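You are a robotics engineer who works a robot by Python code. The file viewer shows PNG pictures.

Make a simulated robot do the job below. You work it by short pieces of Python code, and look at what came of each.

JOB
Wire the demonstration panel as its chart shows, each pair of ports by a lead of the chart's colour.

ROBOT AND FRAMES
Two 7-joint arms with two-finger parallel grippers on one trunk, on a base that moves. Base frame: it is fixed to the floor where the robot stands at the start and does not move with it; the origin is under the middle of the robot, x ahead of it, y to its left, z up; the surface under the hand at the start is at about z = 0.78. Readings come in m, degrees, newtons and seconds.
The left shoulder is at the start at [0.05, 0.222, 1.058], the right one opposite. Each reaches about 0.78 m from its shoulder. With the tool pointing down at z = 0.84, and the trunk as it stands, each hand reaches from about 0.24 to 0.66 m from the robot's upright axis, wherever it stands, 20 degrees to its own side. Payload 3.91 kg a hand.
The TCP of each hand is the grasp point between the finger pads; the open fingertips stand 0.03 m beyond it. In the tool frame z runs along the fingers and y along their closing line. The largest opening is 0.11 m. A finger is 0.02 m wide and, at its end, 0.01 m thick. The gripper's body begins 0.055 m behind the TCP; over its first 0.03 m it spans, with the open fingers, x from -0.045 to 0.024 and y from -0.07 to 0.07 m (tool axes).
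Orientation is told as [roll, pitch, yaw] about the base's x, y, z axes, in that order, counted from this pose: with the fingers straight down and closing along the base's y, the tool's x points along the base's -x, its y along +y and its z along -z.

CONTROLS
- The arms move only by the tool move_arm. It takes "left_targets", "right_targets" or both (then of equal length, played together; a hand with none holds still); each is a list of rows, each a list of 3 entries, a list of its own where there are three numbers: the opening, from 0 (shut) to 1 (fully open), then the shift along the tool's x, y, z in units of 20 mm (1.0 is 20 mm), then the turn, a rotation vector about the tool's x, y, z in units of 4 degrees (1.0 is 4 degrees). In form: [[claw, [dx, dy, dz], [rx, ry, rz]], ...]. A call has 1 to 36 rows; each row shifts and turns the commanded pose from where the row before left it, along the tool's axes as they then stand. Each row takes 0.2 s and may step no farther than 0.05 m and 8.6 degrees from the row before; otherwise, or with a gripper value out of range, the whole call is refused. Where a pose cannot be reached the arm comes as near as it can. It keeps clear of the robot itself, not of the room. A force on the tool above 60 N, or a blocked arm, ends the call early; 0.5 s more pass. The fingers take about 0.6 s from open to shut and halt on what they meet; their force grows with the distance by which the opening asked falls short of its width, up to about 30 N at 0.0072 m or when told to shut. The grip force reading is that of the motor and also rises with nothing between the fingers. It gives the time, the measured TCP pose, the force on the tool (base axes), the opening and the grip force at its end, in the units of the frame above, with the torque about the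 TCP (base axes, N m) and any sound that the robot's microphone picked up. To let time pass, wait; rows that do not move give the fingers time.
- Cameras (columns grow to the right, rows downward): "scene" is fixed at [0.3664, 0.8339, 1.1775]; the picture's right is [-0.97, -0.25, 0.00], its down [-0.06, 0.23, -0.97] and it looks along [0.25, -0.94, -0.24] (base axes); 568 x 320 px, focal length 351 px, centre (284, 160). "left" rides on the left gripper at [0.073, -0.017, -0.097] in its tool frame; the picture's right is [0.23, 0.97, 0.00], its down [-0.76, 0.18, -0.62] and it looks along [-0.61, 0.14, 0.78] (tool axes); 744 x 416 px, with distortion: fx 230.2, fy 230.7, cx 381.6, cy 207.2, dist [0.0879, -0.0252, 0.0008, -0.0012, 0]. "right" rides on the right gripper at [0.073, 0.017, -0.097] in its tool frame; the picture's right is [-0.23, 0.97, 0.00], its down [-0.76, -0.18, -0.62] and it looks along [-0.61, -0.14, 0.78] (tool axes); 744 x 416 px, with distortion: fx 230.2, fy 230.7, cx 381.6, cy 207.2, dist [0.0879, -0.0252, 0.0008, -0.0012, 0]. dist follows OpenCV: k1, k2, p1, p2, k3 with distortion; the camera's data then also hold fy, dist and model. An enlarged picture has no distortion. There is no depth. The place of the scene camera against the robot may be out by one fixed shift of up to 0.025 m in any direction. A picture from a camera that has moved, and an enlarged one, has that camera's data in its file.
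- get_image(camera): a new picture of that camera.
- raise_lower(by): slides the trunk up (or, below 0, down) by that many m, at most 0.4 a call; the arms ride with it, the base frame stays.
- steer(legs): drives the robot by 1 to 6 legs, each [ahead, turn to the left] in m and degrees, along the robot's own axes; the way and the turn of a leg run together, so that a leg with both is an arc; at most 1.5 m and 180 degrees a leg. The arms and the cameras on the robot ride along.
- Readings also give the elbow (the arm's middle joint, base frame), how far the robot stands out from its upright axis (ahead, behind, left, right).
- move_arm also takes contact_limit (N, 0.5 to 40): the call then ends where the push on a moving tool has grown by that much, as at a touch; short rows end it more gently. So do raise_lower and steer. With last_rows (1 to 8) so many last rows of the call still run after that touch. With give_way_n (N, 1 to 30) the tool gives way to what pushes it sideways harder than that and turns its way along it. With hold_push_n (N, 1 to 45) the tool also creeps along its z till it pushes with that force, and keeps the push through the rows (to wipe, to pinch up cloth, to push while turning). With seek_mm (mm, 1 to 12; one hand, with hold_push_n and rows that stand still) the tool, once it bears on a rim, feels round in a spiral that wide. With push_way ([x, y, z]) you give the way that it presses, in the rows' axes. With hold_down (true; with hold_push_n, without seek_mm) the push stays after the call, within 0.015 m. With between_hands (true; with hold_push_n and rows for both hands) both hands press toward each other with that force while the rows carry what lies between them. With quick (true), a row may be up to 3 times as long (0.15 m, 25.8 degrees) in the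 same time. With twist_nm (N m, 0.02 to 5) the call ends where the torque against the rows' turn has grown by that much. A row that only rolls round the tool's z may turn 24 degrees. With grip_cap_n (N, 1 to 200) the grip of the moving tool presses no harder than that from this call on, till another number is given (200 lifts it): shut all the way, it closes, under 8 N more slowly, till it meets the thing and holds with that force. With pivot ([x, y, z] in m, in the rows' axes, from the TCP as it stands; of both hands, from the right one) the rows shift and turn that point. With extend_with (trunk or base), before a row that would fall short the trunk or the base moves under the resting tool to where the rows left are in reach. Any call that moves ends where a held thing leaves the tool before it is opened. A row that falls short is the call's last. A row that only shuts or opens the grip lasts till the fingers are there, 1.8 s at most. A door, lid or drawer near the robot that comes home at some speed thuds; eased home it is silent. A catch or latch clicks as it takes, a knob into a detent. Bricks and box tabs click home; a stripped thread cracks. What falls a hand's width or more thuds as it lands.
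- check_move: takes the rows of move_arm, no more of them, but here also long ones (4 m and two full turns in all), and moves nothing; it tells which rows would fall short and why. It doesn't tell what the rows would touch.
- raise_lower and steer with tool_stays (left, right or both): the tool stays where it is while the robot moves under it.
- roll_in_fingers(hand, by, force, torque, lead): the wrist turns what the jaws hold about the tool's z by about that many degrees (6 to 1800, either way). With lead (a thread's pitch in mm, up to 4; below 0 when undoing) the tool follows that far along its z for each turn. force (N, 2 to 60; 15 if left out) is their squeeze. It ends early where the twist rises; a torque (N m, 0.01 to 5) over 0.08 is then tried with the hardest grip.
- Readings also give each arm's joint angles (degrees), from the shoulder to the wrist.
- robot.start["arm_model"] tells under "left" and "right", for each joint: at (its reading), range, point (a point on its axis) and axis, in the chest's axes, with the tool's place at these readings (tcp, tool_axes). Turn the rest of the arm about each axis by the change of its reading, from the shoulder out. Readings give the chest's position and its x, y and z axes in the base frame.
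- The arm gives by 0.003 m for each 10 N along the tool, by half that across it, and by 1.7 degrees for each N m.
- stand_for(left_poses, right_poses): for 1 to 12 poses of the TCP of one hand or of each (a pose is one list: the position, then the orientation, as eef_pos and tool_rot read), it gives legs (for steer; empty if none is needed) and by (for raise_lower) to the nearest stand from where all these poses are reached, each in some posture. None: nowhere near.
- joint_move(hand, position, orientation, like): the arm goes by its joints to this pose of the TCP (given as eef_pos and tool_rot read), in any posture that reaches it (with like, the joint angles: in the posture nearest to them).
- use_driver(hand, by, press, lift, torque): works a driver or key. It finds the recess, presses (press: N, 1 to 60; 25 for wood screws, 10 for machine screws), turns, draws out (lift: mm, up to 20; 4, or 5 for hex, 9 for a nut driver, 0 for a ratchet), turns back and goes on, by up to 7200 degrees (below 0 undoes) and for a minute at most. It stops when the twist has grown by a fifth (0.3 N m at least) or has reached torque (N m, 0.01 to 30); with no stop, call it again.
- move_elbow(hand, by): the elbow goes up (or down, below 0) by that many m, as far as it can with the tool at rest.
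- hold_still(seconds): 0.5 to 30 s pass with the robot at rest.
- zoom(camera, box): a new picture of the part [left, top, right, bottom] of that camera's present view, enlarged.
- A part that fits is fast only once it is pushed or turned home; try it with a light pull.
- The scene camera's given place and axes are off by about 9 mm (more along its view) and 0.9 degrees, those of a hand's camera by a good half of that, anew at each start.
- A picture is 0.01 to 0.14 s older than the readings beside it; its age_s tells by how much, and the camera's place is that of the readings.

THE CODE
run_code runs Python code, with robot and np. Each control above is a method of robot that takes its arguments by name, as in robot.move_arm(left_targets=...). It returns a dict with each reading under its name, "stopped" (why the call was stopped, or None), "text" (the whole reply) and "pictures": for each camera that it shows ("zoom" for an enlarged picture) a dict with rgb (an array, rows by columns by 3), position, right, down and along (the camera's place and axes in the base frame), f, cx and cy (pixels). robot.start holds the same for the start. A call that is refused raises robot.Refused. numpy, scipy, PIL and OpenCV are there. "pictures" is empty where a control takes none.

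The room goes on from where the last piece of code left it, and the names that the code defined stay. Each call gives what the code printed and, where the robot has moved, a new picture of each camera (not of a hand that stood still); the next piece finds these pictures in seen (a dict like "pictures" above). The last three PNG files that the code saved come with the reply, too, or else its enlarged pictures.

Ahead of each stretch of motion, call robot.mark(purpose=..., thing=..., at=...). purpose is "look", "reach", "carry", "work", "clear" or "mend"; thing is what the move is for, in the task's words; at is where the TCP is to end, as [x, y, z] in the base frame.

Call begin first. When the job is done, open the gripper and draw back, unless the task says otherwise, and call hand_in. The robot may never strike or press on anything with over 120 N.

Request:
begin()

```text
The code runs in /workdir/runs/start0.
t: 0.0
left_eef_pos: [0.4707, 0.0619, 1.1713]
left_tool_rot: [0.0, 0.1, 0.1]
left_contact_force: [0.2, 0.3, 1.1]
left_wrist_torque: [0.01, -0.01, 0.01]
left_opening: 0.1099
left_grip_force: 0.1
left_joint angles: [125.6, 8.7, -89.4, 52.6, -63.9, 115.2, -129.8]
left_elbow: [0.2909, 0.2458, 1.2304]
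right_eef_pos: [0.3246, -0.305, 1.2104]
right_tool_rot: [0.0, 0.0, 0.0]
right_contact_force: [-0.3, -0.6, 0.3]
right_wrist_torque: [0.02, -0.06, -0.02]
right_opening: 0.1102
right_grip_force: 0.1
right_joint angles: [-7.7, 135.0, 42.5, 88.6, -41.2, 113.0, -149.9]
right_elbow: [0.0942, -0.4213, 1.2749]
trunk travel left (down, up): [-0.3, 0.182]
robot x, y, heading: [0.0009, -0.0056, 0.1]
stands out: [0.518, 0.293, 0.31, 0.497]
chest position: [-0.0009, 0.0009, 1.0581]
chest axes: [[1.0, 0.0, 0.0], [0.0, 1.0, 0.0], [0.0, 0.0, 1.0]]
at 0 s; pictures: scene, right, left
```

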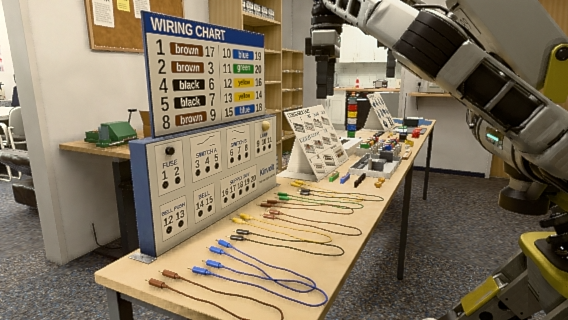

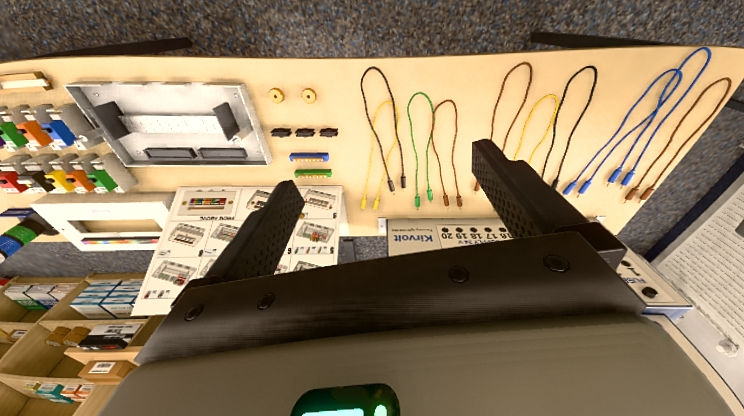

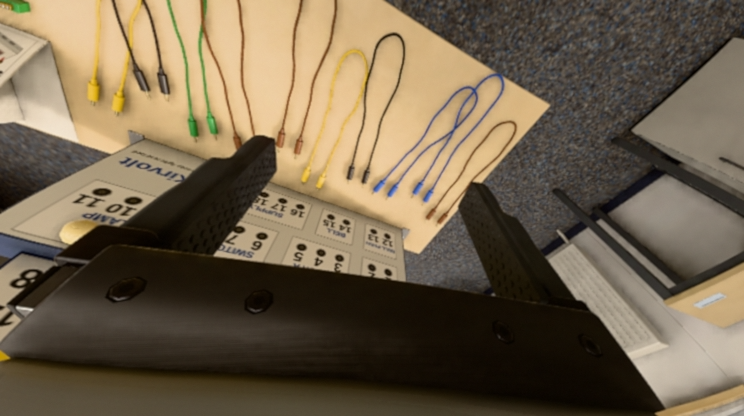

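```python
import numpy as np, cv2
from PIL import Image
def save(p,name):
    Image.fromarray(p['rgb']).save(name)
print(robot.start.keys())
for k,v in robot.start['pictures'].items():
    print(k,{a:b for a,b in v.items() if a!='rgb'})
z=robot.zoom(camera='scene',box=[130,5,290,140]); save(z['pictures']['zoom'],'chart.png'); print(z['text'])
z=robot.zoom(camera='scene',box=[125,110,295,265]); save(z['pictures']['zoom'],'panel.png')
print({a:b for a,b in z['pictures']['zoom'].items() if a!='rgb'}, z['pictures']['zoom']['rgb'].shape)
z=robot.zoom(camera='scene',box=[130,170,400,320]); save(z['pictures']['zoom'],'leads.png')
print(robot.start['arm_model'])
```

```text
dict_keys(['stopped', 'text', 't', 'left_eef_pos', 'left_tool_rot', 'left_contact_force', 'left_wrist_torque', 'left_opening', 'left_grip_force', 'left_joint angles', 'left_elbow', 'right_eef_pos', 'right_tool_rot', 'right_contact_force', 'right_wrist_torque', 'right_opening', 'right_grip_force', 'right_joint angles', 'right_elbow', 'trunk travel left (down, up)', 'robot x, y, heading', 'stands out', 'chest position', 'chest axes', 'pictures', 'arm_model'])
scene {'position': array([0.3664, 0.8339, 1.1775]), 'right': array([-0.9671, -0.2543,  0.    ]), 'down': array([-0.0614,  0.2336, -0.9704]), 'along': array([ 0.2467, -0.9385, -0.2415]), 'f': 351.1, 'cx': 284.0, 'cy': 160.0, 'age_s': 0.094}
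right {'position': array([ 0.2513, -0.2869,  1.309 ]), 'right': array([2.277e-01, 9.737e-01, 4.000e-04]), 'down': array([ 0.7607, -0.1781,  0.6243]), 'along': array([ 0.608 , -0.142 , -0.7812]), 'f': 230.2, 'cx': 381.6, 'cy': 207.2, 'fy': 230.7, 'dist': array([ 0.0879, -0.0252,  0.0008, -0.0012,  0.    ]), 'model': 'radial', 'age_s': 0.037}
left {'position': array([0.3971, 0.0449, 1.2694]), 'right': array([-0.2291,  0.9734, -0.0014]), 'down': array([0.7618, 0.1801, 0.6222]), 'along': array([ 0.606 ,  0.1415, -0.7828]), 'f': 230.2, 'cx': 381.6, 'cy': 207.2, 'fy': 230.7, 'dist': array([ 0.0879, -0.0252,  0.0008, -0.0012,  0.    ]), 'model': 'radial', 'age_s': 0.045}
2.37 times; it has an f, cx and cy of its own
{'position': array([0.3664, 0.8339, 1.1775]), 'right': array([-0.9671, -0.2543,  0.    ]), 'down': array([-0.0614,  0.2336, -0.9704]), 'along': array([ 0.2467, -0.9385, -0.2415]), 'f': 724.8, 'cx': 436.8, 'cy': 103.2, 'age_s': 0.094} (320, 568, 3)
{'left': {'at': [125.56, 8.69, -89.39, 52.64, -63.88, 115.16, -129.84], 'range': [[-66.0, 170.0], [-23.0, 147.0], [-147.0, 147.0], [2.0, 144.0], [-164.0, 164.0], [-115.0, 115.0], [-172.0, 172.0]], 'point': [[0.05, 0.1578, 0.0], [0.05, 0.2222, 0.0], [0.1218, 0.2357, 0.0513], [0.2916, 0.2474, 0.173], [0.3565, 0.1979, 0.2202], [0.4703, 0.062, 0.3036], [0.4703, 0.062, 0.2486]], 'axis': [[0.0, -1.0, 0.0], [-0.5816, 0.0, 0.8135], [-0.8041, -0.1511, -0.5749], [0.5829, -0.0106, -0.8125], [-0.5807, 0.6939, -0.4257], [0.7669, 0.6418, 0.0], [-0.0004, 0.0004, 1.0]], 'slides': [False, False, False, False, False, False, False], 'tcp': [0.4703, 0.0619, 0.1136], 'tool_axes': [[-1.0, -0.0014, -0.0004], [-0.0014, 1.0, -0.0004], [0.0004, -0.0004, -1.0]]}, 'right': {'at': [-7.65, 135.04, 42.51, 88.64, -41.22, 113.02, -149.95], 'range': [[-66.0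, 170.0], [-23.0, 147.0], [-147.0, 147.0], [2.0, 144.0], [-164.0, 164.0], [-115.0, 115.0], [-172.0, 172.0]], 'point': [[0.05, -0.1578, 0.0], [0.05, -0.2222, 0.0], [0.0584, -0.2853, 0.0626], [0.0939, -0.423, 0.2162], [0.1688, -0.3948, 0.2661], [0.3247, -0.3045, 0.3428], [0.3248, -0.3045, 0.2878]], 'axis': [[0.0, -1.0, 0.0], [-0.9911, 0.0, 0.1332], [0.0942, -0.7067, 0.7012], [-0.6003, 0.5216, 0.6063], [0.7962, 0.4612, 0.3917], [-0.5012, 0.8653, 0.0], [0.0005, 0.0002, -1.0]], 'slides': [False, False, False, False, False, False, False], 'tcp': [0.3248, -0.3045, 0.1528], 'tool_axes': [[-1.0, -0.0004, -0.0005], [-0.0004, 1.0, 0.0002], [0.0005, 0.0002, -1.0]]}}
at 0 s; pictures: chart.png, panel.png, leads.png
```

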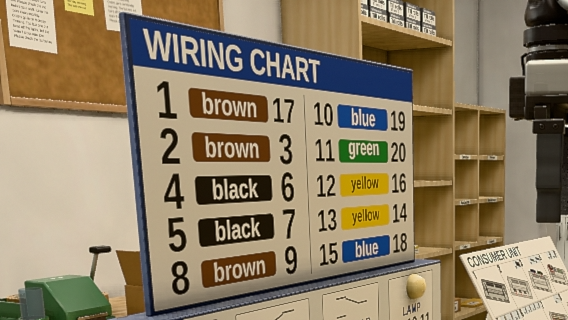

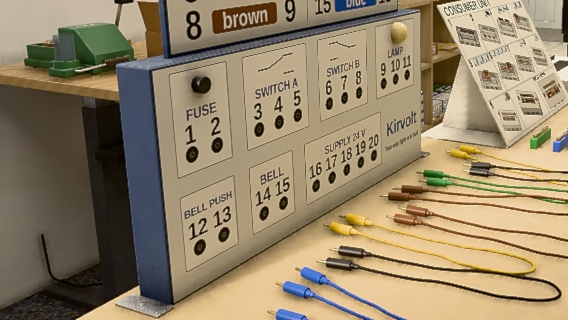

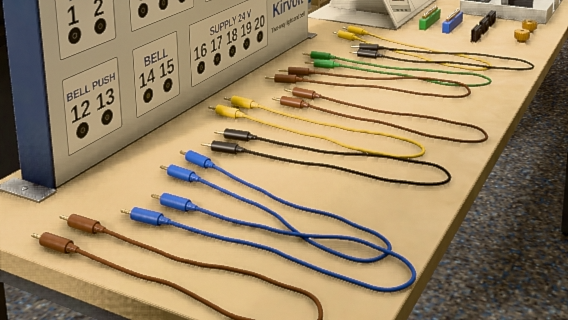

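```python
z=robot.zoom(camera='right',box=[340,30,560,240]); save(z['pictures']['zoom'],'a.png'); zr1=z['pictures']['zoom']
z=robot.zoom(camera='right',box=[520,30,744,240]); save(z['pictures']['zoom'],'b.png'); zr2=z['pictures']['zoom']
z=robot.zoom(camera='left',box=[230,20,560,290]); save(z['pictures']['zoom'],'c.png'); zl1=z['pictures']['zoom']
for p in (zr1,zr2,zl1): print({a:b for a,b in p.items() if a!='rgb'}, p['rgb'].shape)
```

```text
{'position': array([ 0.2513, -0.2869,  1.309 ]), 'right': array([2.277e-01, 9.737e-01, 4.000e-04]), 'down': array([ 0.7607, -0.1781,  0.6243]), 'along': array([ 0.608 , -0.142 , -0.7812]), 'f': 473.8, 'cx': 237.9, 'cy': 349.7, 'age_s': 0.037} (417, 744, 3)
{'position': array([ 0.2513, -0.2869,  1.309 ]), 'right': array([2.277e-01, 9.737e-01, 4.000e-04]), 'down': array([ 0.7607, -0.1781,  0.6243]), 'along': array([ 0.608 , -0.142 , -0.7812]), 'f': 474.8, 'cx': -123.5, 'cy': 351.2, 'age_s': 0.037} (417, 744, 3)
{'position': array([0.3971, 0.0449, 1.2694]), 'right': array([-0.2291,  0.9734, -0.0014]), 'down': array([0.7618, 0.1801, 0.6222]), 'along': array([ 0.606 ,  0.1415, -0.7828]), 'f': 367.8, 'cx': 351.8, 'cy': 286.3, 'age_s': 0.045} (417, 744, 3)
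at 0 s; pictures: a.png, b.png, c.png
```

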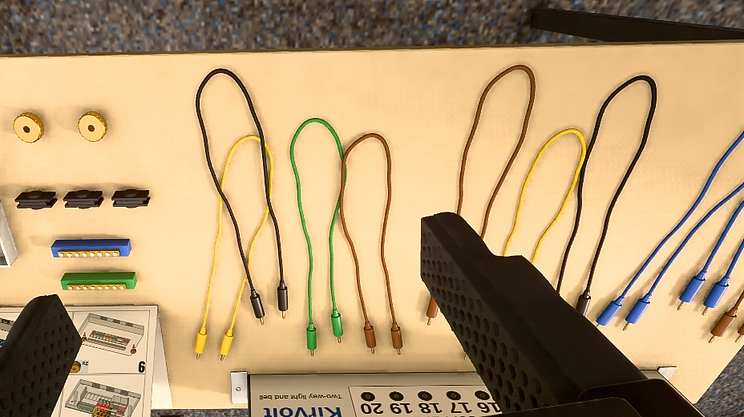

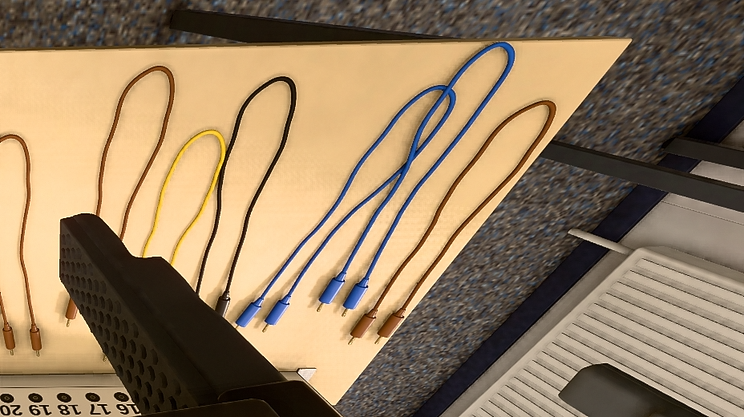

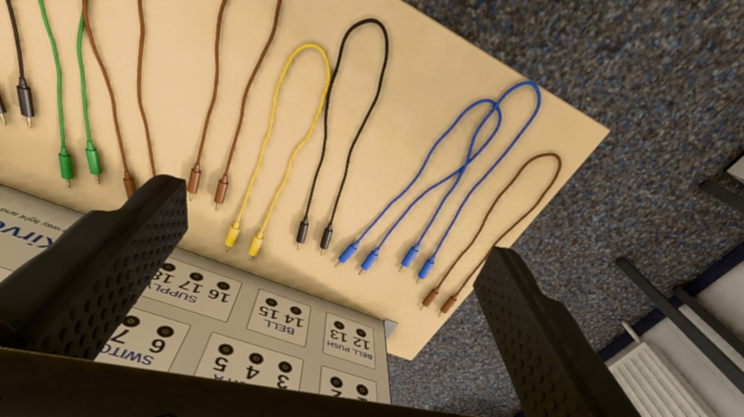

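```python
def ray(p,u,v):
    if 'dist' in p:
        K=np.array([[p['f'],0,p['cx']],[0,p['fy'],p['cy']],[0,0,1]])
        x,y=cv2.undistortPointsIter(np.array([[[u,v]]],float),K,np.array(p['dist']),None,None,(3,100,1e-10))[0,0]
    else:
        x,y=(u-p['cx'])/p['f'],(v-p['cy'])/p['f']
    d=x*np.array(p['right'])+y*np.array(p['down'])+np.array(p['along'])
    return np.array(p['position']),d/np.linalg.norm(d)
def onz(p,u,v,z):
    o,d=ray(p,u,v); return o+d*(z-o[2])/d[2]
def tri(*obs):
    A=np.zeros((3,3));b=np.zeros(3);R=[]
    for p,u,v in obs:
        o,d=ray(p,u,v);M=np.eye(3)-np.outer(d,d);A+=M;b+=M@o;R.append((M,o))
    X=np.linalg.solve(A,b)
    return X,[round(float(np.linalg.norm(M@(X-o))),4) for M,o in R]
def Z(cam,box,name=None):
    p=robot.zoom(camera=cam,box=box)['pictures']['zoom']
    if name: save(p,name)
    return p
np.set_printoptions(precision=4,suppress=True,linewidth=150)
zs1=Z('scene',[140,135,234,240],'a.png')
zs2=Z('scene',[205,115,295,205],'b.png')
zs3=Z('scene',[140,240,235,295],'c.png')
```

```text
at 0 s; pictures: a.png, b.png, c.png
```

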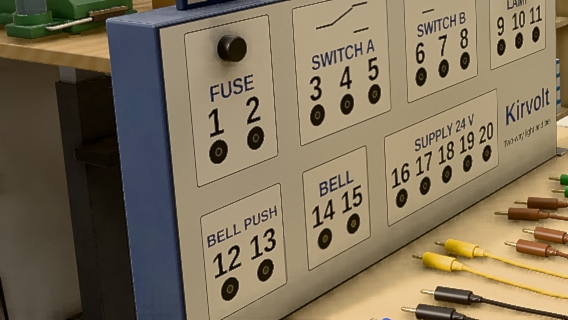

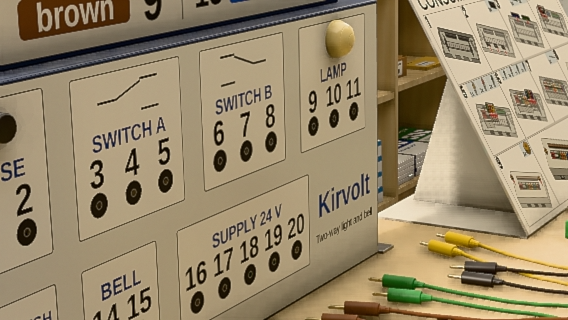

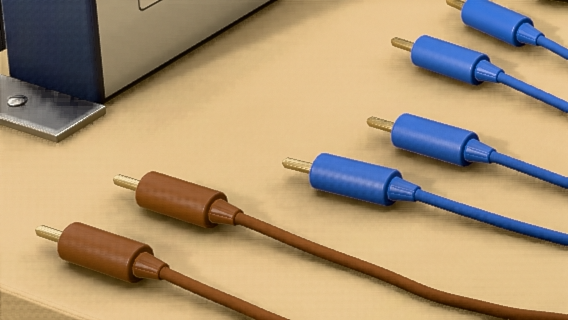

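```python
zl2=Z('left',[230,180,420,286],'a.png')
zl3=Z('left',[335,145,465,230],'b.png')
zr3=Z('right',[370,180,520,264],'c.png')
```

```text
at 0 s; pictures: a.png, b.png, c.png
```

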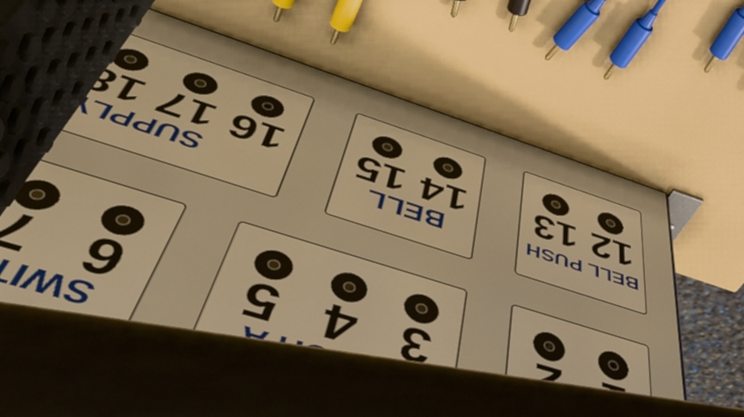

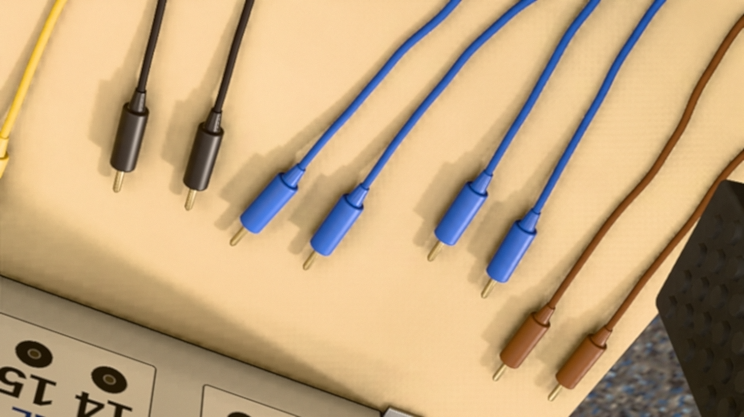

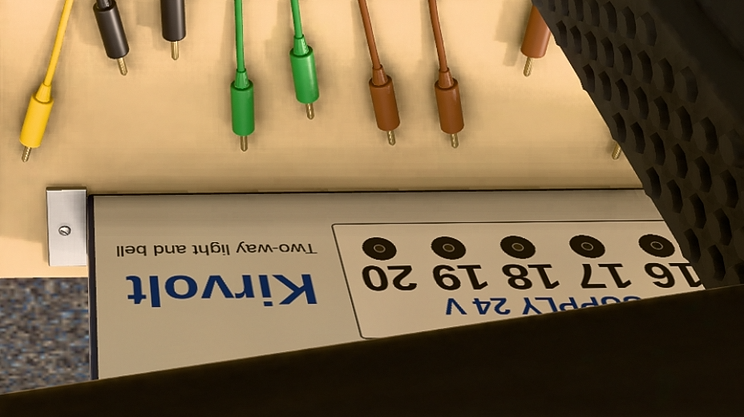

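```python
S1={1:(218,151),2:(255,138),3:(317,115),4:(347,104),5:(374,95),6:(421,77),7:(443,69),8:(465,61),9:(501,47),10:(519,41),11:(536,35),12:(230,289),13:(265,270),14:(325,238),15:(353,224),16:(402,198),17:(425,185),18:(447,174),19:(467,163),20:(486,153)}
L2={1:(613,365),2:(548,347),3:(421,308),4:(348,286),5:(273,264),6:(122,220),7:(37,194),12:(610,223),13:(555,204),14:(447,168),15:(387,147),16:(267,106),17:(199,83),18:(131,59)}
R3={16:(657,245),17:(587,246),18:(518,247),19:(449,247),20:(379,248)}
for k in range(1,21):
    obs=[(zs1,*S1[k])]
    if k in L2: obs.append((zl2,*L2[k]))
    if k in R3: obs.append((zr3,*R3[k]))
    if len(obs)>1: print(k,tri(*obs))
for k in (16,17,18): print(k,tri((zl2,*L2[k]),(zr3,*R3[k])))
# plug tips
tips_s=[(37,231),(114,179),(283,162),(368,122),(392,42)]
tips_l=[(551,399),(495,378),(484,296),(430,259),(306,268)]
for a,b in zip(tips_s,tips_l): print(tri((zs3,*a),(zl3,*b)))
```

```text
1 (array([0.8294, 0.162 , 0.9356]), [0.0086, 0.0086])
2 (array([0.8229, 0.1217, 0.9343]), [0.0088, 0.0088])
3 (array([0.8091, 0.0463, 0.9322]), [0.0079, 0.0079])
4 (array([0.8018, 0.0051, 0.931 ]), [0.0075, 0.0075])
5 (array([ 0.7954, -0.0359,  0.929 ]), [0.0075, 0.0075])
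6 (array([ 0.7817, -0.1136,  0.9276]), [0.0069, 0.0069])
7 (array([ 0.775 , -0.1556,  0.9257]), [0.0063, 0.0063])
12 (array([0.829 , 0.1624, 0.8218]), [0.0075, 0.0075])
13 (array([0.822 , 0.1223, 0.8205]), [0.0068, 0.0068])
14 (array([0.8081, 0.0469, 0.819 ]), [0.0065, 0.0065])
15 (array([0.8013, 0.0066, 0.8168]), [0.0061, 0.0061])
16 (array([ 0.7823, -0.0621,  0.823 ]), [0.0087, 0.0069, 0.0065])
17 (array([ 0.7743, -0.1019,  0.8229]), [0.0082, 0.0073, 0.0066])
18 (array([ 0.7662, -0.1408,  0.8222]), [0.0083, 0.0073, 0.0068])
19 (array([ 0.7582, -0.1745,  0.8198]), [0.0055, 0.0055])
20 (array([ 0.7511, -0.2143,  0.8187]), [0.0053, 0.0053])
16 (array([ 0.7709, -0.0638,  0.8405]), [0.0008, 0.0008])
17 (array([ 0.7619, -0.1026,  0.8412]), [0.0008, 0.0008])
18 (array([ 0.7538, -0.1404,  0.8407]), [0.0005, 0.0005])
(array([0.8002, 0.3006, 0.7791]), [0.0071, 0.0071])
(array([0.7941, 0.2641, 0.7779]), [0.0063, 0.0063])
(array([0.7403, 0.2385, 0.7771]), [0.0054, 0.0054])
(array([0.7246, 0.2028, 0.7754]), [0.0051, 0.0051])
(array([0.7466, 0.14  , 0.7739]), [0.0053, 0.0053])
at 0 s; pictures: none, as the robot has not moved
```

```python
def proj(p,X):
    X=np.atleast_2d(X)-np.array(p['position'])
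    x=X@np.array(p['right']);y=X@np.array(p['down']);z=X@np.array(p['along'])
    z=np.where(z<1e-3,1e-3,z)
    x=x/z;y=y/z
    if 'dist' in p:
        k1,k2,p1,p2,k3=p['dist'];r2=x*x+y*y
        r2c=np.minimum(r2,3.2)
        s=1+k1*r2c+k2*r2c*r2c
        xd=x*s+2*p1*x*y+p2*(r2+2*x*x);yd=y*s+p1*(r2+2*y*y)+2*p2*x*y
        return np.stack([p['f']*xd+p['cx'],p['fy']*yd+p['cy']],1)
    return np.stack([p['f']*x+p['cx'],p['f']*y+p['cy']],1)
def ortho(pics,O,ex,ey,W,H,res):
    # image column along ex, row along ey
    uu,vv=np.meshgrid(np.arange(W),np.arange(H))
    X=np.array(O)+res*(uu.reshape(-1,1)*np.array(ex)+vv.reshape(-1,1)*np.array(ey))
    out=np.zeros((H,W,3),np.uint8)
    for p in pics:
        uv=proj(p,X).astype(np.float32).reshape(H,W,2)
        h,w=p['rgb'].shape[:2]
        m=(uv[...,0]>=0)&(uv[...,0]<=w-1)&(uv[...,1]>=0)&(uv[...,1]<=h-1)
        im=cv2.remap(p['rgb'],uv[...,0],uv[...,1],cv2.INTER_CUBIC)
        out[m]=im[m]
    return out
def topview(pics,name,z=0.783,x0=0.88,y0=0.42,W=1000,H=600,res=0.001):
    im=ortho(pics,[x0,y0,z],[0,-1,0],[-1,0,0],W,H,res).copy()
    for x in np.arange(0.2,1.0,0.1):
        r=int(round((x0-x)/res)); cv2.line(im,(0,r),(12,r),(255,0,0),1); cv2.putText(im,'%.1f'%x,(14,r+4),0,0.4,(255,0,0),1)
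    for y in np.arange(-0.7,0.6,0.1):
        c=int(round((y0-y)/res)); cv2.line(im,(c,0),(c,12),(255,0,0),1); cv2.putText(im,'%.1f'%y,(c-10,24),0,0.4,(255,0,0),1)
    Image.fromarray(im).save(name); return im
P0=robot.start['pictures']
zl4=Z('left',[40,0,330,165]); zl5=Z('left',[280,20,550,235])
topview([P0['right'],zr1,zr2],'a.png'); topview([P0['left'],zl4,zl5],'b.png');
zs4=Z('scene',[300,130,568,320],'c.png')
```

```text
at 0 s; pictures: a.png, b.png, c.png
```

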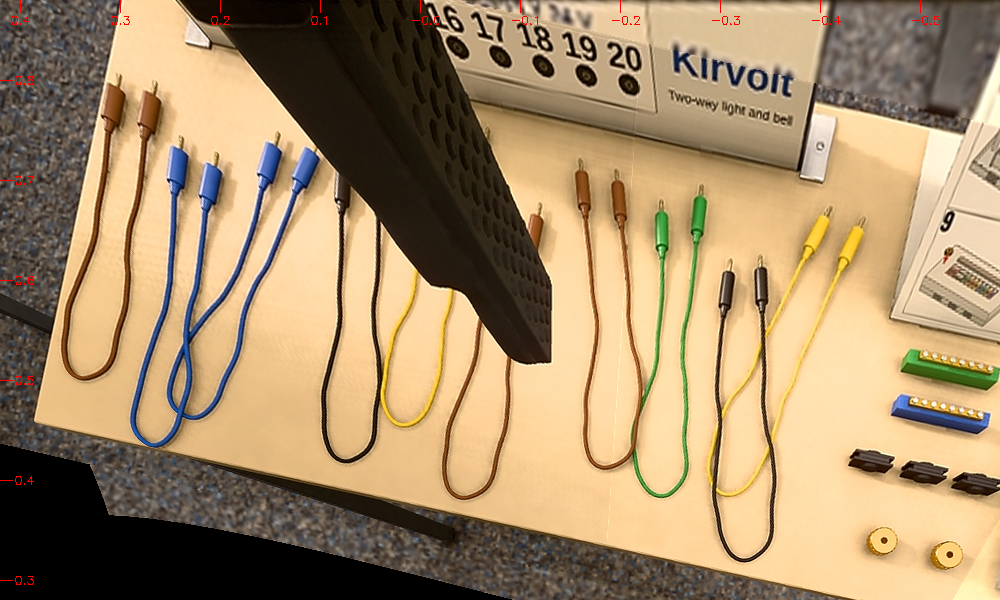

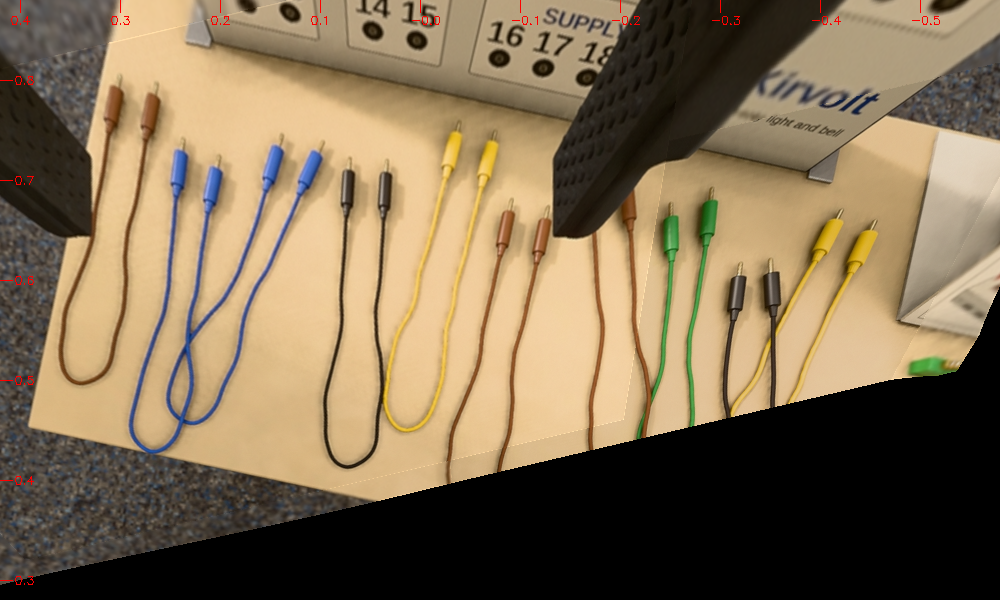

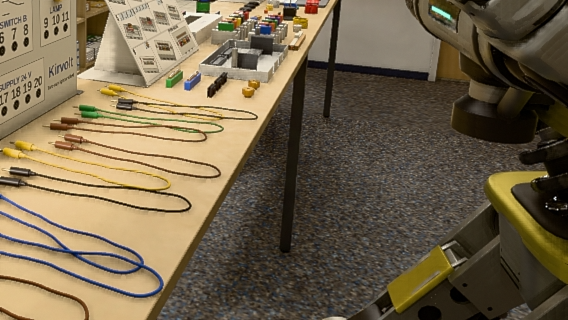

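```python
sc=P0['scene']
def ony(p,u,v,y):
    o,d=ray(p,u,v); return o+d*(y-o[1])/d[1]
for uv in [(520,236),(530,265),(495,277),(460,300),(430,318),(500,205),(480,140)]:
    print(uv,ony(sc,*uv,0.0),ony(sc,*uv,0.1))
print('legs',onz(sc,400,279,0),onz(sc,425,199,0))
print('leg right cam',onz(P0['right'],533,37,0),onz(P0['right'],190,42,0))
Z('scene',[270,0,400,110],'a.png'); Z('scene',[330,0,568,200],'b.png'); Z('scene',[400,180,568,320],'c.png')
```

```text
(520, 236) [0.0383 0.     0.8219] [0.0776 0.1    0.8645]
(530, 265) [ 0.0085 -0.      0.7539] [0.0514 0.1    0.8047]
(495, 277) [0.0743 0.     0.7127] [0.1094 0.1    0.7685]
(460, 300) [0.1413 0.     0.6388] [0.1683 0.1    0.7034]
(430, 318) [0.2038 0.     0.5753] [0.2233 0.1    0.6475]
(500, 205) [0.0875 0.     0.891 ] [0.121  0.1    0.9254]
(480, 140) [0.1455 0.     1.0355] [0.172  0.1    1.0525]
legs [ 0.1731 -1.1135  0.    ] [-0.1342 -2.5867  0.    ]
leg right cam [0.4854 0.3478 0.    ] [ 0.1627 -1.1383  0.    ]
at 0 s; pictures: a.png, b.png, c.png
```

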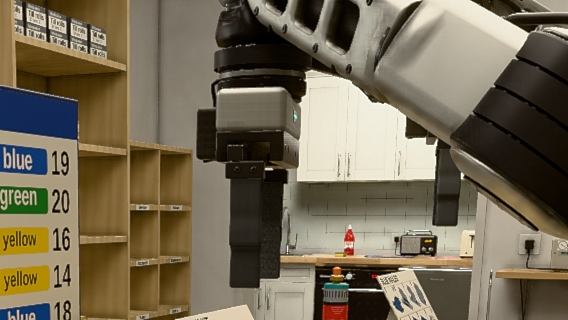

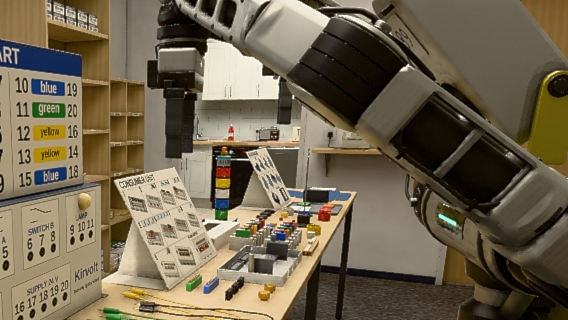

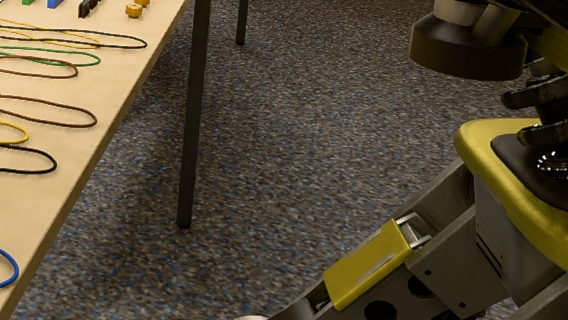

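```python
from scipy.spatial.transform import Rotation as Rot
from scipy.optimize import least_squares
R0=np.diag([-1.,1,-1])
def Rtool(rpy): return Rot.from_euler('xyz',rpy,degrees=True).as_matrix()@R0
def rpy_of(R): return Rot.from_matrix(R@R0).as_euler('xyz',degrees=True)
AM=robot.start['arm_model']
def fk(h,q):
    m=AM[h];R=np.eye(3);t=np.zeros(3);pts=[]
    for i in range(7):
        a=np.array(m['axis'][i]);p=np.array(m['point'][i])
        pts.append(R@p+t)
        Ri=Rot.from_rotvec(a/np.linalg.norm(a)*np.radians(q[i]-m['at'][i])).as_matrix()
        t=t+R@(p-Ri@p);R=R@Ri
    return R@np.array(m['tcp'])+t,R@np.array(m['tool_axes']).T,pts
def ik(h,p,R,q0=None,n=6):
    m=AM[h];lo,hi=np.array(m['range']).T;best=None
    rng=np.random.default_rng(0)
    for k in range(n):
        q=np.array(q0,float) if (q0 is not None and k==0) else lo+(hi-lo)*(0.2+0.6*rng.random(7))
        q=np.clip(q,lo+3.1,hi-3.1)
        def f(q):
            pp,RR,pts=fk(h,q)
            return np.r_[(pp-p)*1000,Rot.from_matrix(RR@R.T).as_rotvec()*200,((q-(lo+hi)/2)/(hi-lo)*2)**3*0.3]
        s=least_squares(f,q,bounds=(lo+3,hi-3),max_nfev=60)
        e=np.linalg.norm(s.fun[:6])
        if best is None or s.cost<best[0]: best=(s.cost,e,s.x)
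        if e<0.3 and q0 is not None: break
    return best[1],best[2]
def Rgrasp(yaw,th,roll=0,flip=True):
    # plug axis along heading yaw; fingers tilted forward by th from vertical
    R=Rot.from_euler('y',-th,degrees=True).as_matrix()@(np.diag([1.,-1,-1]) if flip else R0)
    return Rot.from_euler('z',yaw,degrees=True).as_matrix()@Rot.from_euler('x',roll,degrees=True).as_matrix()@R
import time
t0=time.time()
for flip,th in((True,45),):
  for Db in (0.58,):
    for z in (0.79,0.95):
      for u in (0.36,0.22,0.1,0,-0.1,-0.15,-0.2,-0.25):
        R=Rgrasp(0,th,0,flip);g=np.array([Db-(0.1 if z<0.8 else 0.016),u,z-1.058]);p=g-0.022*R[:,2]
        e,q=ik('left',p,R,n=3);print(flip,Db,z,u,round(e,1),q.round(0),fk('left',q)[2][3].round(2))
print(time.time()-t0)
Z('left',[200,120,324,190],'a.png'); Z('right',[600,40,724,130],'b.png'); Z('right',[340,80,464,180],'c.png')
```

```text
True 0.58 0.79 0.36 0.0 [   4.   69.  -16.  119.   38.  -53. -138.] [ 0.08  0.5  -0.11]
True 0.58 0.79 0.22 0.0 [  16.   39.  -27.  125.   16.  -81. -138.] [ 0.13  0.4  -0.22]
True 0.58 0.79 0.1 0.0 [  18.   11.  -34.  120.   -7.  -91. -145.] [ 0.15  0.27 -0.28]
True 0.58 0.79 0 0.0 [  85.   14. -108.  108.   34.  -83.  -74.] [ 0.34  0.28 -0.03]
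True 0.58 0.79 -0.1 0.0 [  86.   -6. -109.   90.   41.  -82.  -72.] [ 0.34  0.17 -0.03]
True 0.58 0.79 -0.15 0.0 [  80.  -14. -103.   78.   38.  -84.  -78.] [ 0.33  0.13 -0.05]
True 0.58 0.79 -0.2 10.6 [ 67. -20. -90.  68.  22. -86. -91.] [ 0.3   0.1  -0.11]
True 0.58 0.79 -0.25 47.0 [ 67. -20. -90.  68.  22. -79. -91.] [ 0.3   0.1  -0.11]
True 0.58 0.95 0.36 0.0 [  85.   71.  -76.  104. -115.   62.   37.] [ 0.16  0.5  -0.01]
True 0.58 0.95 0.22 0.0 [  96.   54.  -90.  111. -124.   70.   63.] [0.24 0.45 0.02]
True 0.58 0.95 0.1 0.0 [ 105.   33. -100.  106. -123.   73.   80.] [0.3  0.37 0.06]
True 0.58 0.95 0 0.0 [ 107.   14. -102.   94. -120.   75.   87.] [0.33 0.27 0.08]
True 0.58 0.95 -0.1 0.0 [ 104.   -5. -100.   75. -118.   77.   86.] [0.34 0.18 0.07]
True 0.58 0.95 -0.15 0.0 [ 103.  -15.  -99.   62. -117.   76.   83.] [0.32 0.12 0.06]
True 0.58 0.95 -0.2 19.9 [  96.  -20.  -90.   56.   52.  -78. -101.] [0.32 0.1  0.03]
True 0.58 0.95 -0.25 55.4 [ 95. -20. -90.  58.  50. -72. -99.] [0.32 0.1  0.03]
3.791919469833374
at 0 s; pictures: a.png, b.png, c.png
```

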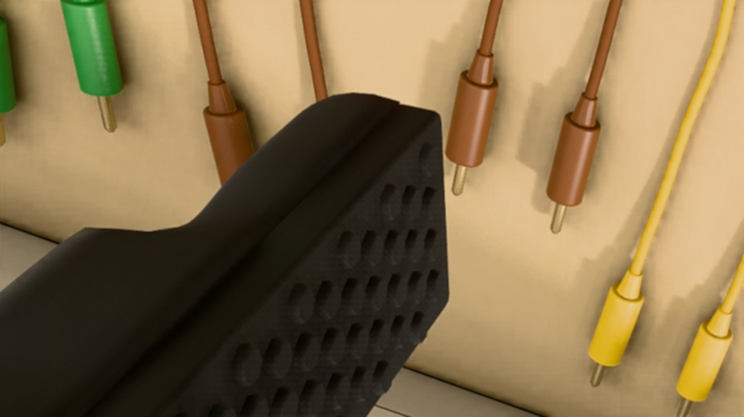

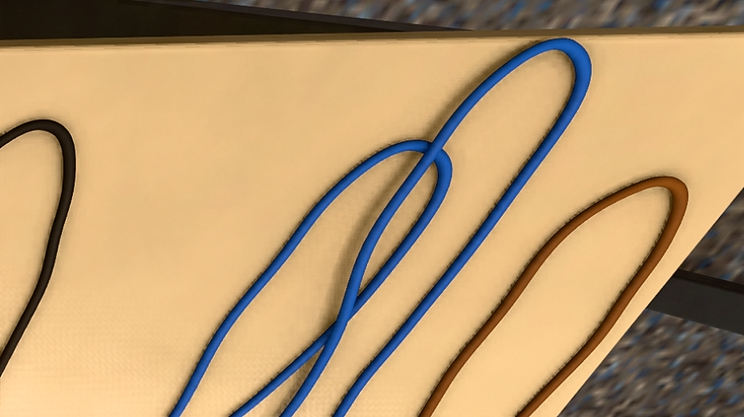

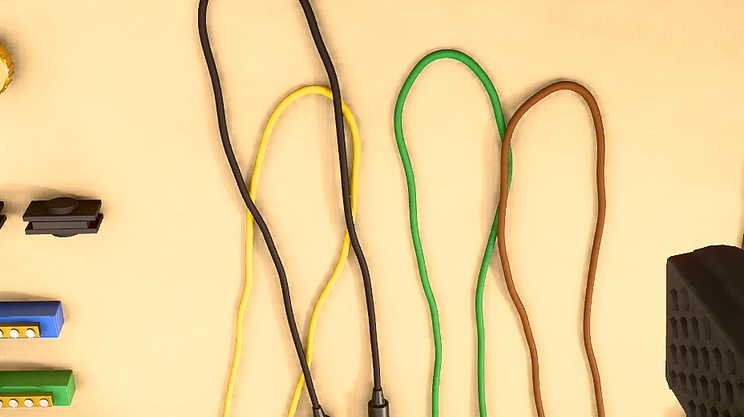

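```python
import datetime; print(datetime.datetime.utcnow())
def reach(h,Db,dz,head,z,n,th=45,roll=0):
    s=1 if h=='left' else -1
    q=np.array([100,33,-100,106,-123,73,80.]) if h=='left' else None
    Rb=Rot.from_euler('z',-head,degrees=True).as_matrix();last=None
    for u in np.arange(0.1,-0.4,-0.02):
        R=Rgrasp(0,th,roll);g=np.array([Db+n,s*u,z-1.058-dz]);p=g-0.022*R[:,2]
        e,q=ik(h,Rb@p,Rb@R,q,n=1)
        if e>0.5: break
        last=(round(s*u,2),q.round(0))
    return last
for Db in (0.55,0.58,0.61):
  for dz in (0,-0.08):
    for head in (0,-15):
        print(Db,dz,head,[reach('left',Db,dz,head,z,n)[0] for z,n in((0.787,-0.11),(0.84,-0.016),(0.95,-0.016),(0.95,-0.08))], reach('left',Db,dz,head,0.84,-0.016)[1])
print(robot.stand_for(left_poses=[[0.79,0.15,0.965,*rpy_of(Rgrasp(-11.5,45))]])['text'])
```

```text
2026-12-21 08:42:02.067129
0.55 0 0 [np.float64(-0.18), np.float64(-0.16), np.float64(-0.18), np.float64(-0.18)] [  89.  -17. -103.   66. -132.   76.   94.]
0.55 0 -15 [np.float64(-0.26), np.float64(-0.26), np.float64(-0.26), np.float64(-0.26)] [  88.  -19. -103.   52. -130.   79.   95.]
0.55 -0.08 0 [np.float64(-0.18), np.float64(-0.18), np.float64(-0.16), np.float64(-0.18)] [  95.  -20.  -94.   62. -128.   82.   86.]
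Traceback (most recent call last):
  File "code9", line 16, in <module>
    print(Db,dz,head,[reach('left',Db,dz,head,z,n)[0] for z,n in((0.787,-0.11),(0.84,-0.016),(0.95,-0.016),(0.95,-0.08))], reach('left',Db,dz,head,0.84,-0.016)[1])
                      ~~~~~~~~~~~~~~~~~~~~~~~~~~~~^^^
TypeError: 'NoneType' object is not subscriptable
at 0 s; pictures: none, as the robot has not moved
```

```python
def reach(h,Db,dz,head,z,n,th=45,roll=0):
    q=np.array([100,33,-100,106,-123,73,80.])
    Rb=Rot.from_euler('z',-head,degrees=True).as_matrix();last=(9,q)
    for u in np.arange(-0.0,-0.4,-0.02):
        R=Rgrasp(0,th,roll);g=np.array([Db+n,u,z-1.058-dz]);p=g-0.022*R[:,2]
        e,q=ik(h,Rb@p,Rb@R,q,n=1)
        if e<0.5: last=(float(round(u,2)),q.round(0))
    return last
for Db in (0.55,0.58,0.61):
  for dz in (0,-0.08):
    for head in (0,-15):
        print(Db,dz,head,[reach('left',Db,dz,head,z,n)[0] for z,n in((0.787,-0.11),(0.84,-0.016),(0.95,-0.016),(0.95,-0.08))], reach('left',Db,dz,head,0.84,-0.016)[1])
for dz in (0,-0.08):
  q=np.array([100,33,-100,106,-123,73,80.])
  for u in (0,0.1,0.2,0.3,0.42):
    R=Rgrasp(0,45);g=np.array([0.58-0.11,u,0.787-1.058-dz]);p=g-0.022*R[:,2]
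    e,q=ik('left',p,R,q,n=1);print(dz,u,round(e,1),q.round(0),fk('left',q)[2][3].round(2))
```

```text
0.55 0 0 [-0.18, -0.16, -0.18, -0.18] [  89.  -17. -103.   66. -132.   76.   94.]
0.55 0 -15 [-0.26, -0.26, -0.26, -0.26] [  87.  -19. -102.   52. -131.   79.   95.]
0.55 -0.08 0 [-0.18, -0.18, -0.16, -0.18] [  95.  -20.  -94.   62. -128.   82.   86.]
0.55 -0.08 -15 [-0.26, -0.26, -0.26, -0.26] [  98.  -18. -100.   54. -121.   83.   91.]
0.58 0 0 [-0.18, -0.16, -0.16, -0.18] [  86.  -18. -100.   58. -134.   73.   87.]
0.58 0 -15 [-0.26, -0.26, -0.26, -0.26] [  85.  -20.  -99.   43. -134.   76.   88.]
0.58 -0.08 0 [-0.18, -0.16, -0.16, -0.18] [  98.  -18.  -99.   60. -123.   76.   84.]
0.58 -0.08 -15 [-0.26, -0.26, -0.24, -0.26] [  97.  -19. -101.   46. -121.   79.   85.]
0.61 0 0 [-0.18, -0.14, -0.14, -0.18] [  86.  -16. -100.   54. -133.   70.   83.]
0.61 0 -15 [-0.26, -0.24, -0.24, -0.26] [  87.  -17. -103.   42. -128.   71.   86.]
0.61 -0.08 0 [-0.18, -0.16, -0.14, -0.16] [  94.  -20.  -93.   49. -128.   74.   76.]
0.61 -0.08 -15 [-0.26, -0.24, -0.24, -0.26] [  97.  -16. -101.   45. -121.   76.   82.]
0 0 0.0 [  90.   12. -114.  110. -144.   81.  112.] [ 0.34  0.27 -0.01]
0 0.1 0.0 [  84.   34. -110.  122. -153.   79.  103.] [ 0.3   0.37 -0.03]
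0 0.2 0.0 [  75.   57. -100.  127. -157.   69.   87.] [ 0.22  0.46 -0.05]
0 0.3 0.0 [  56.   75.  -79.  125. -153.   54.   70.] [ 0.13  0.51 -0.05]
0 0.42 0.0 [  10.   88.  -33.  113. -136.   32.   50.] [ 0.07  0.52 -0.02]
-0.08 0 0.0 [  99.   14. -107.  114. -132.   84.  108.] [0.34 0.28 0.04]
-0.08 0.1 0.0 [  97.   36. -106.  127. -139.   81.   99.] [0.3  0.38 0.02]
-0.08 0.2 0.0 [  83.   60.  -92.  132. -142.   75.   80.] [ 0.22  0.47 -0.02]
-0.08 0.3 0.0 [  66.   79.  -73.  130. -137.   62.   62.] [ 0.12  0.51 -0.03]
-0.08 0.42 0.0 [ -29.   81.   26.  118. -120.   50.   32.] [ 0.05  0.52 -0.04]
at 0 s; pictures: none, as the robot has not moved
```

```python
ST=dict(robot.start)
LOG=[]
def upd(r):
    global ST
    for k,v in r.items():
        if k!='pictures': ST[k]=v
    return r
def pose(h): return np.array(ST[h+'_eef_pos'],float),Rtool(ST[h+'_tool_rot'])
def brief(h):
    print(h,'t',ST['t'],'pos',ST[h+'_eef_pos'],'rot',ST[h+'_tool_rot'],'F',ST[h+'_contact_force'],'open',ST[h+'_opening'],'grip',ST[h+'_grip_force'],'q',ST[h+'_joint angles'],'stopped',ST['stopped'])
robot.mark(purpose='reach',thing='the panel and its leads',at=[0.65,-0.05,1.17])
r=upd(robot.steer(legs=[[0.18,-11.6]]))
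print(r['text'])
```

```text
t: 1.8
left_eef_pos: [0.6511, -0.0515, 1.1707]
left_tool_rot: [0.0, 0.0, -11.4]
left_contact_force: [0.2, -0.2, -0.4]
left_wrist_torque: [0.01, 0.02, -0.02]
left_opening: 0.1099
left_grip_force: 0.0
left_joint angles: [125.6, 8.6, -89.4, 52.4, -63.9, 115.2, -129.9]
left_elbow: [0.5133, 0.1654, 1.2305]
right_eef_pos: [0.4367, -0.3801, 1.2109]
right_tool_rot: [0.0, 0.0, -11.6]
right_contact_force: [-1.0, -0.6, 0.0]
right_wrist_torque: [0.02, 0.02, -0.02]
right_opening: 0.1102
right_grip_force: 0.0
right_joint angles: [-7.7, 135.0, 42.5, 88.6, -41.2, 113.1, -150.0]
right_elbow: [0.1843, -0.4513, 1.2737]
trunk travel left (down, up): [-0.3, 0.182]
robot x, y, heading: [0.1771, -0.0176, -11.5]
stands out: [0.519, 0.293, 0.31, 0.497]
chest position: [0.1773, -0.0182, 1.0569]
chest axes: [[0.98, -0.199, -0.0002], [0.199, 0.98, 0.0], [0.0002, -0.0001, 1.0]]
at 2 s; pictures: scene, right, left
```

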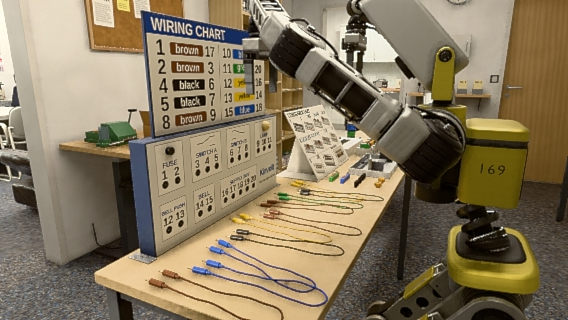

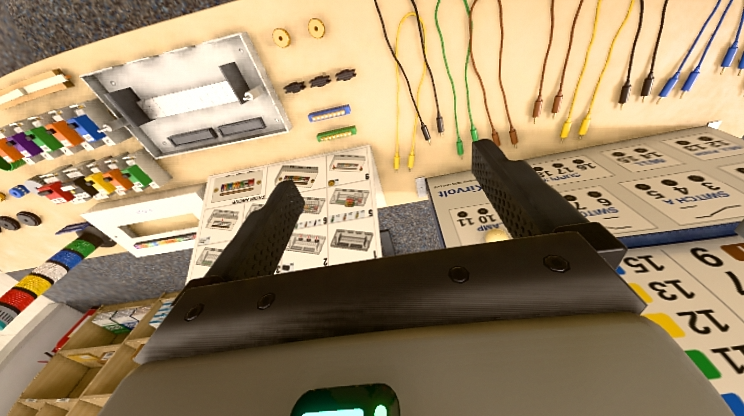

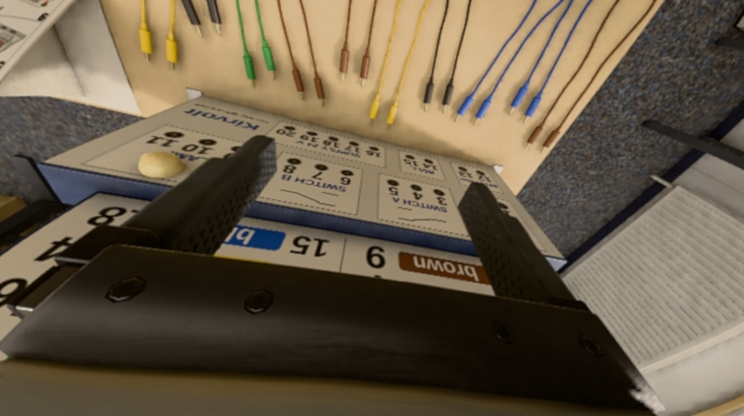

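```python
# panel model: origin at socket 16's plane, yaw; u to the left, n into the panel
PAN=dict(x=0.771,y=-0.064,yaw=-11.6)
SU={12:.225,13:.185,14:.11,15:.07,16:0,17:-.04,18:-.08,19:-.12,20:-.16,1:.225,2:.185,3:.11,4:.07,5:.03,6:-.05,7:-.09,8:-.13,9:-.205,10:-.245,11:-.285}
SZ={k:(0.84 if k>=12 else 0.95) for k in SU}
def axes():
    a=np.radians(PAN['yaw']);return np.array([np.cos(a),np.sin(a),0]),np.array([-np.sin(a),np.cos(a),0])
def W(n,u,z):
    N,U=axes();return np.array([PAN['x'],PAN['y'],0])+n*N+u*U+np.array([0,0,z])
def Pn(X):
    N,U=axes();d=np.array(X)-np.array([PAN['x'],PAN['y'],0]);return np.array([d@N,d@U,d[2]])
def panelview(pics,name=None,u0=0.3,z0=1.06,Wd=1000,H=450,res=0.00065):
    N,U=axes();im=ortho(pics,W(0,u0,z0),-U,[0,0,-1],Wd,H,res).copy()
    for k in SU: cv2.drawMarker(im,(int(round((u0-SU[k])/res)),int(round((z0-SZ[k])/res))),(255,0,0),0,8)
    if name: Image.fromarray(im).save(name)
    return im
V1=dict(seen)
zl6=Z('left',[150,100,330,210]);zl7=Z('left',[300,120,500,230]);zr4=Z('right',[420,150,620,262]);zr5=Z('right',[560,120,744,230])
Image.fromarray(np.vstack([panelview([zl6,zl7]),panelview([zr4,zr5])])).save('a.png')
Image.fromarray(np.vstack([panelview([P0['left'],zl2]),panelview([zs1,zs2])])).save('b.png')
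```

```text
at 2 s; pictures: a.png, b.png
```

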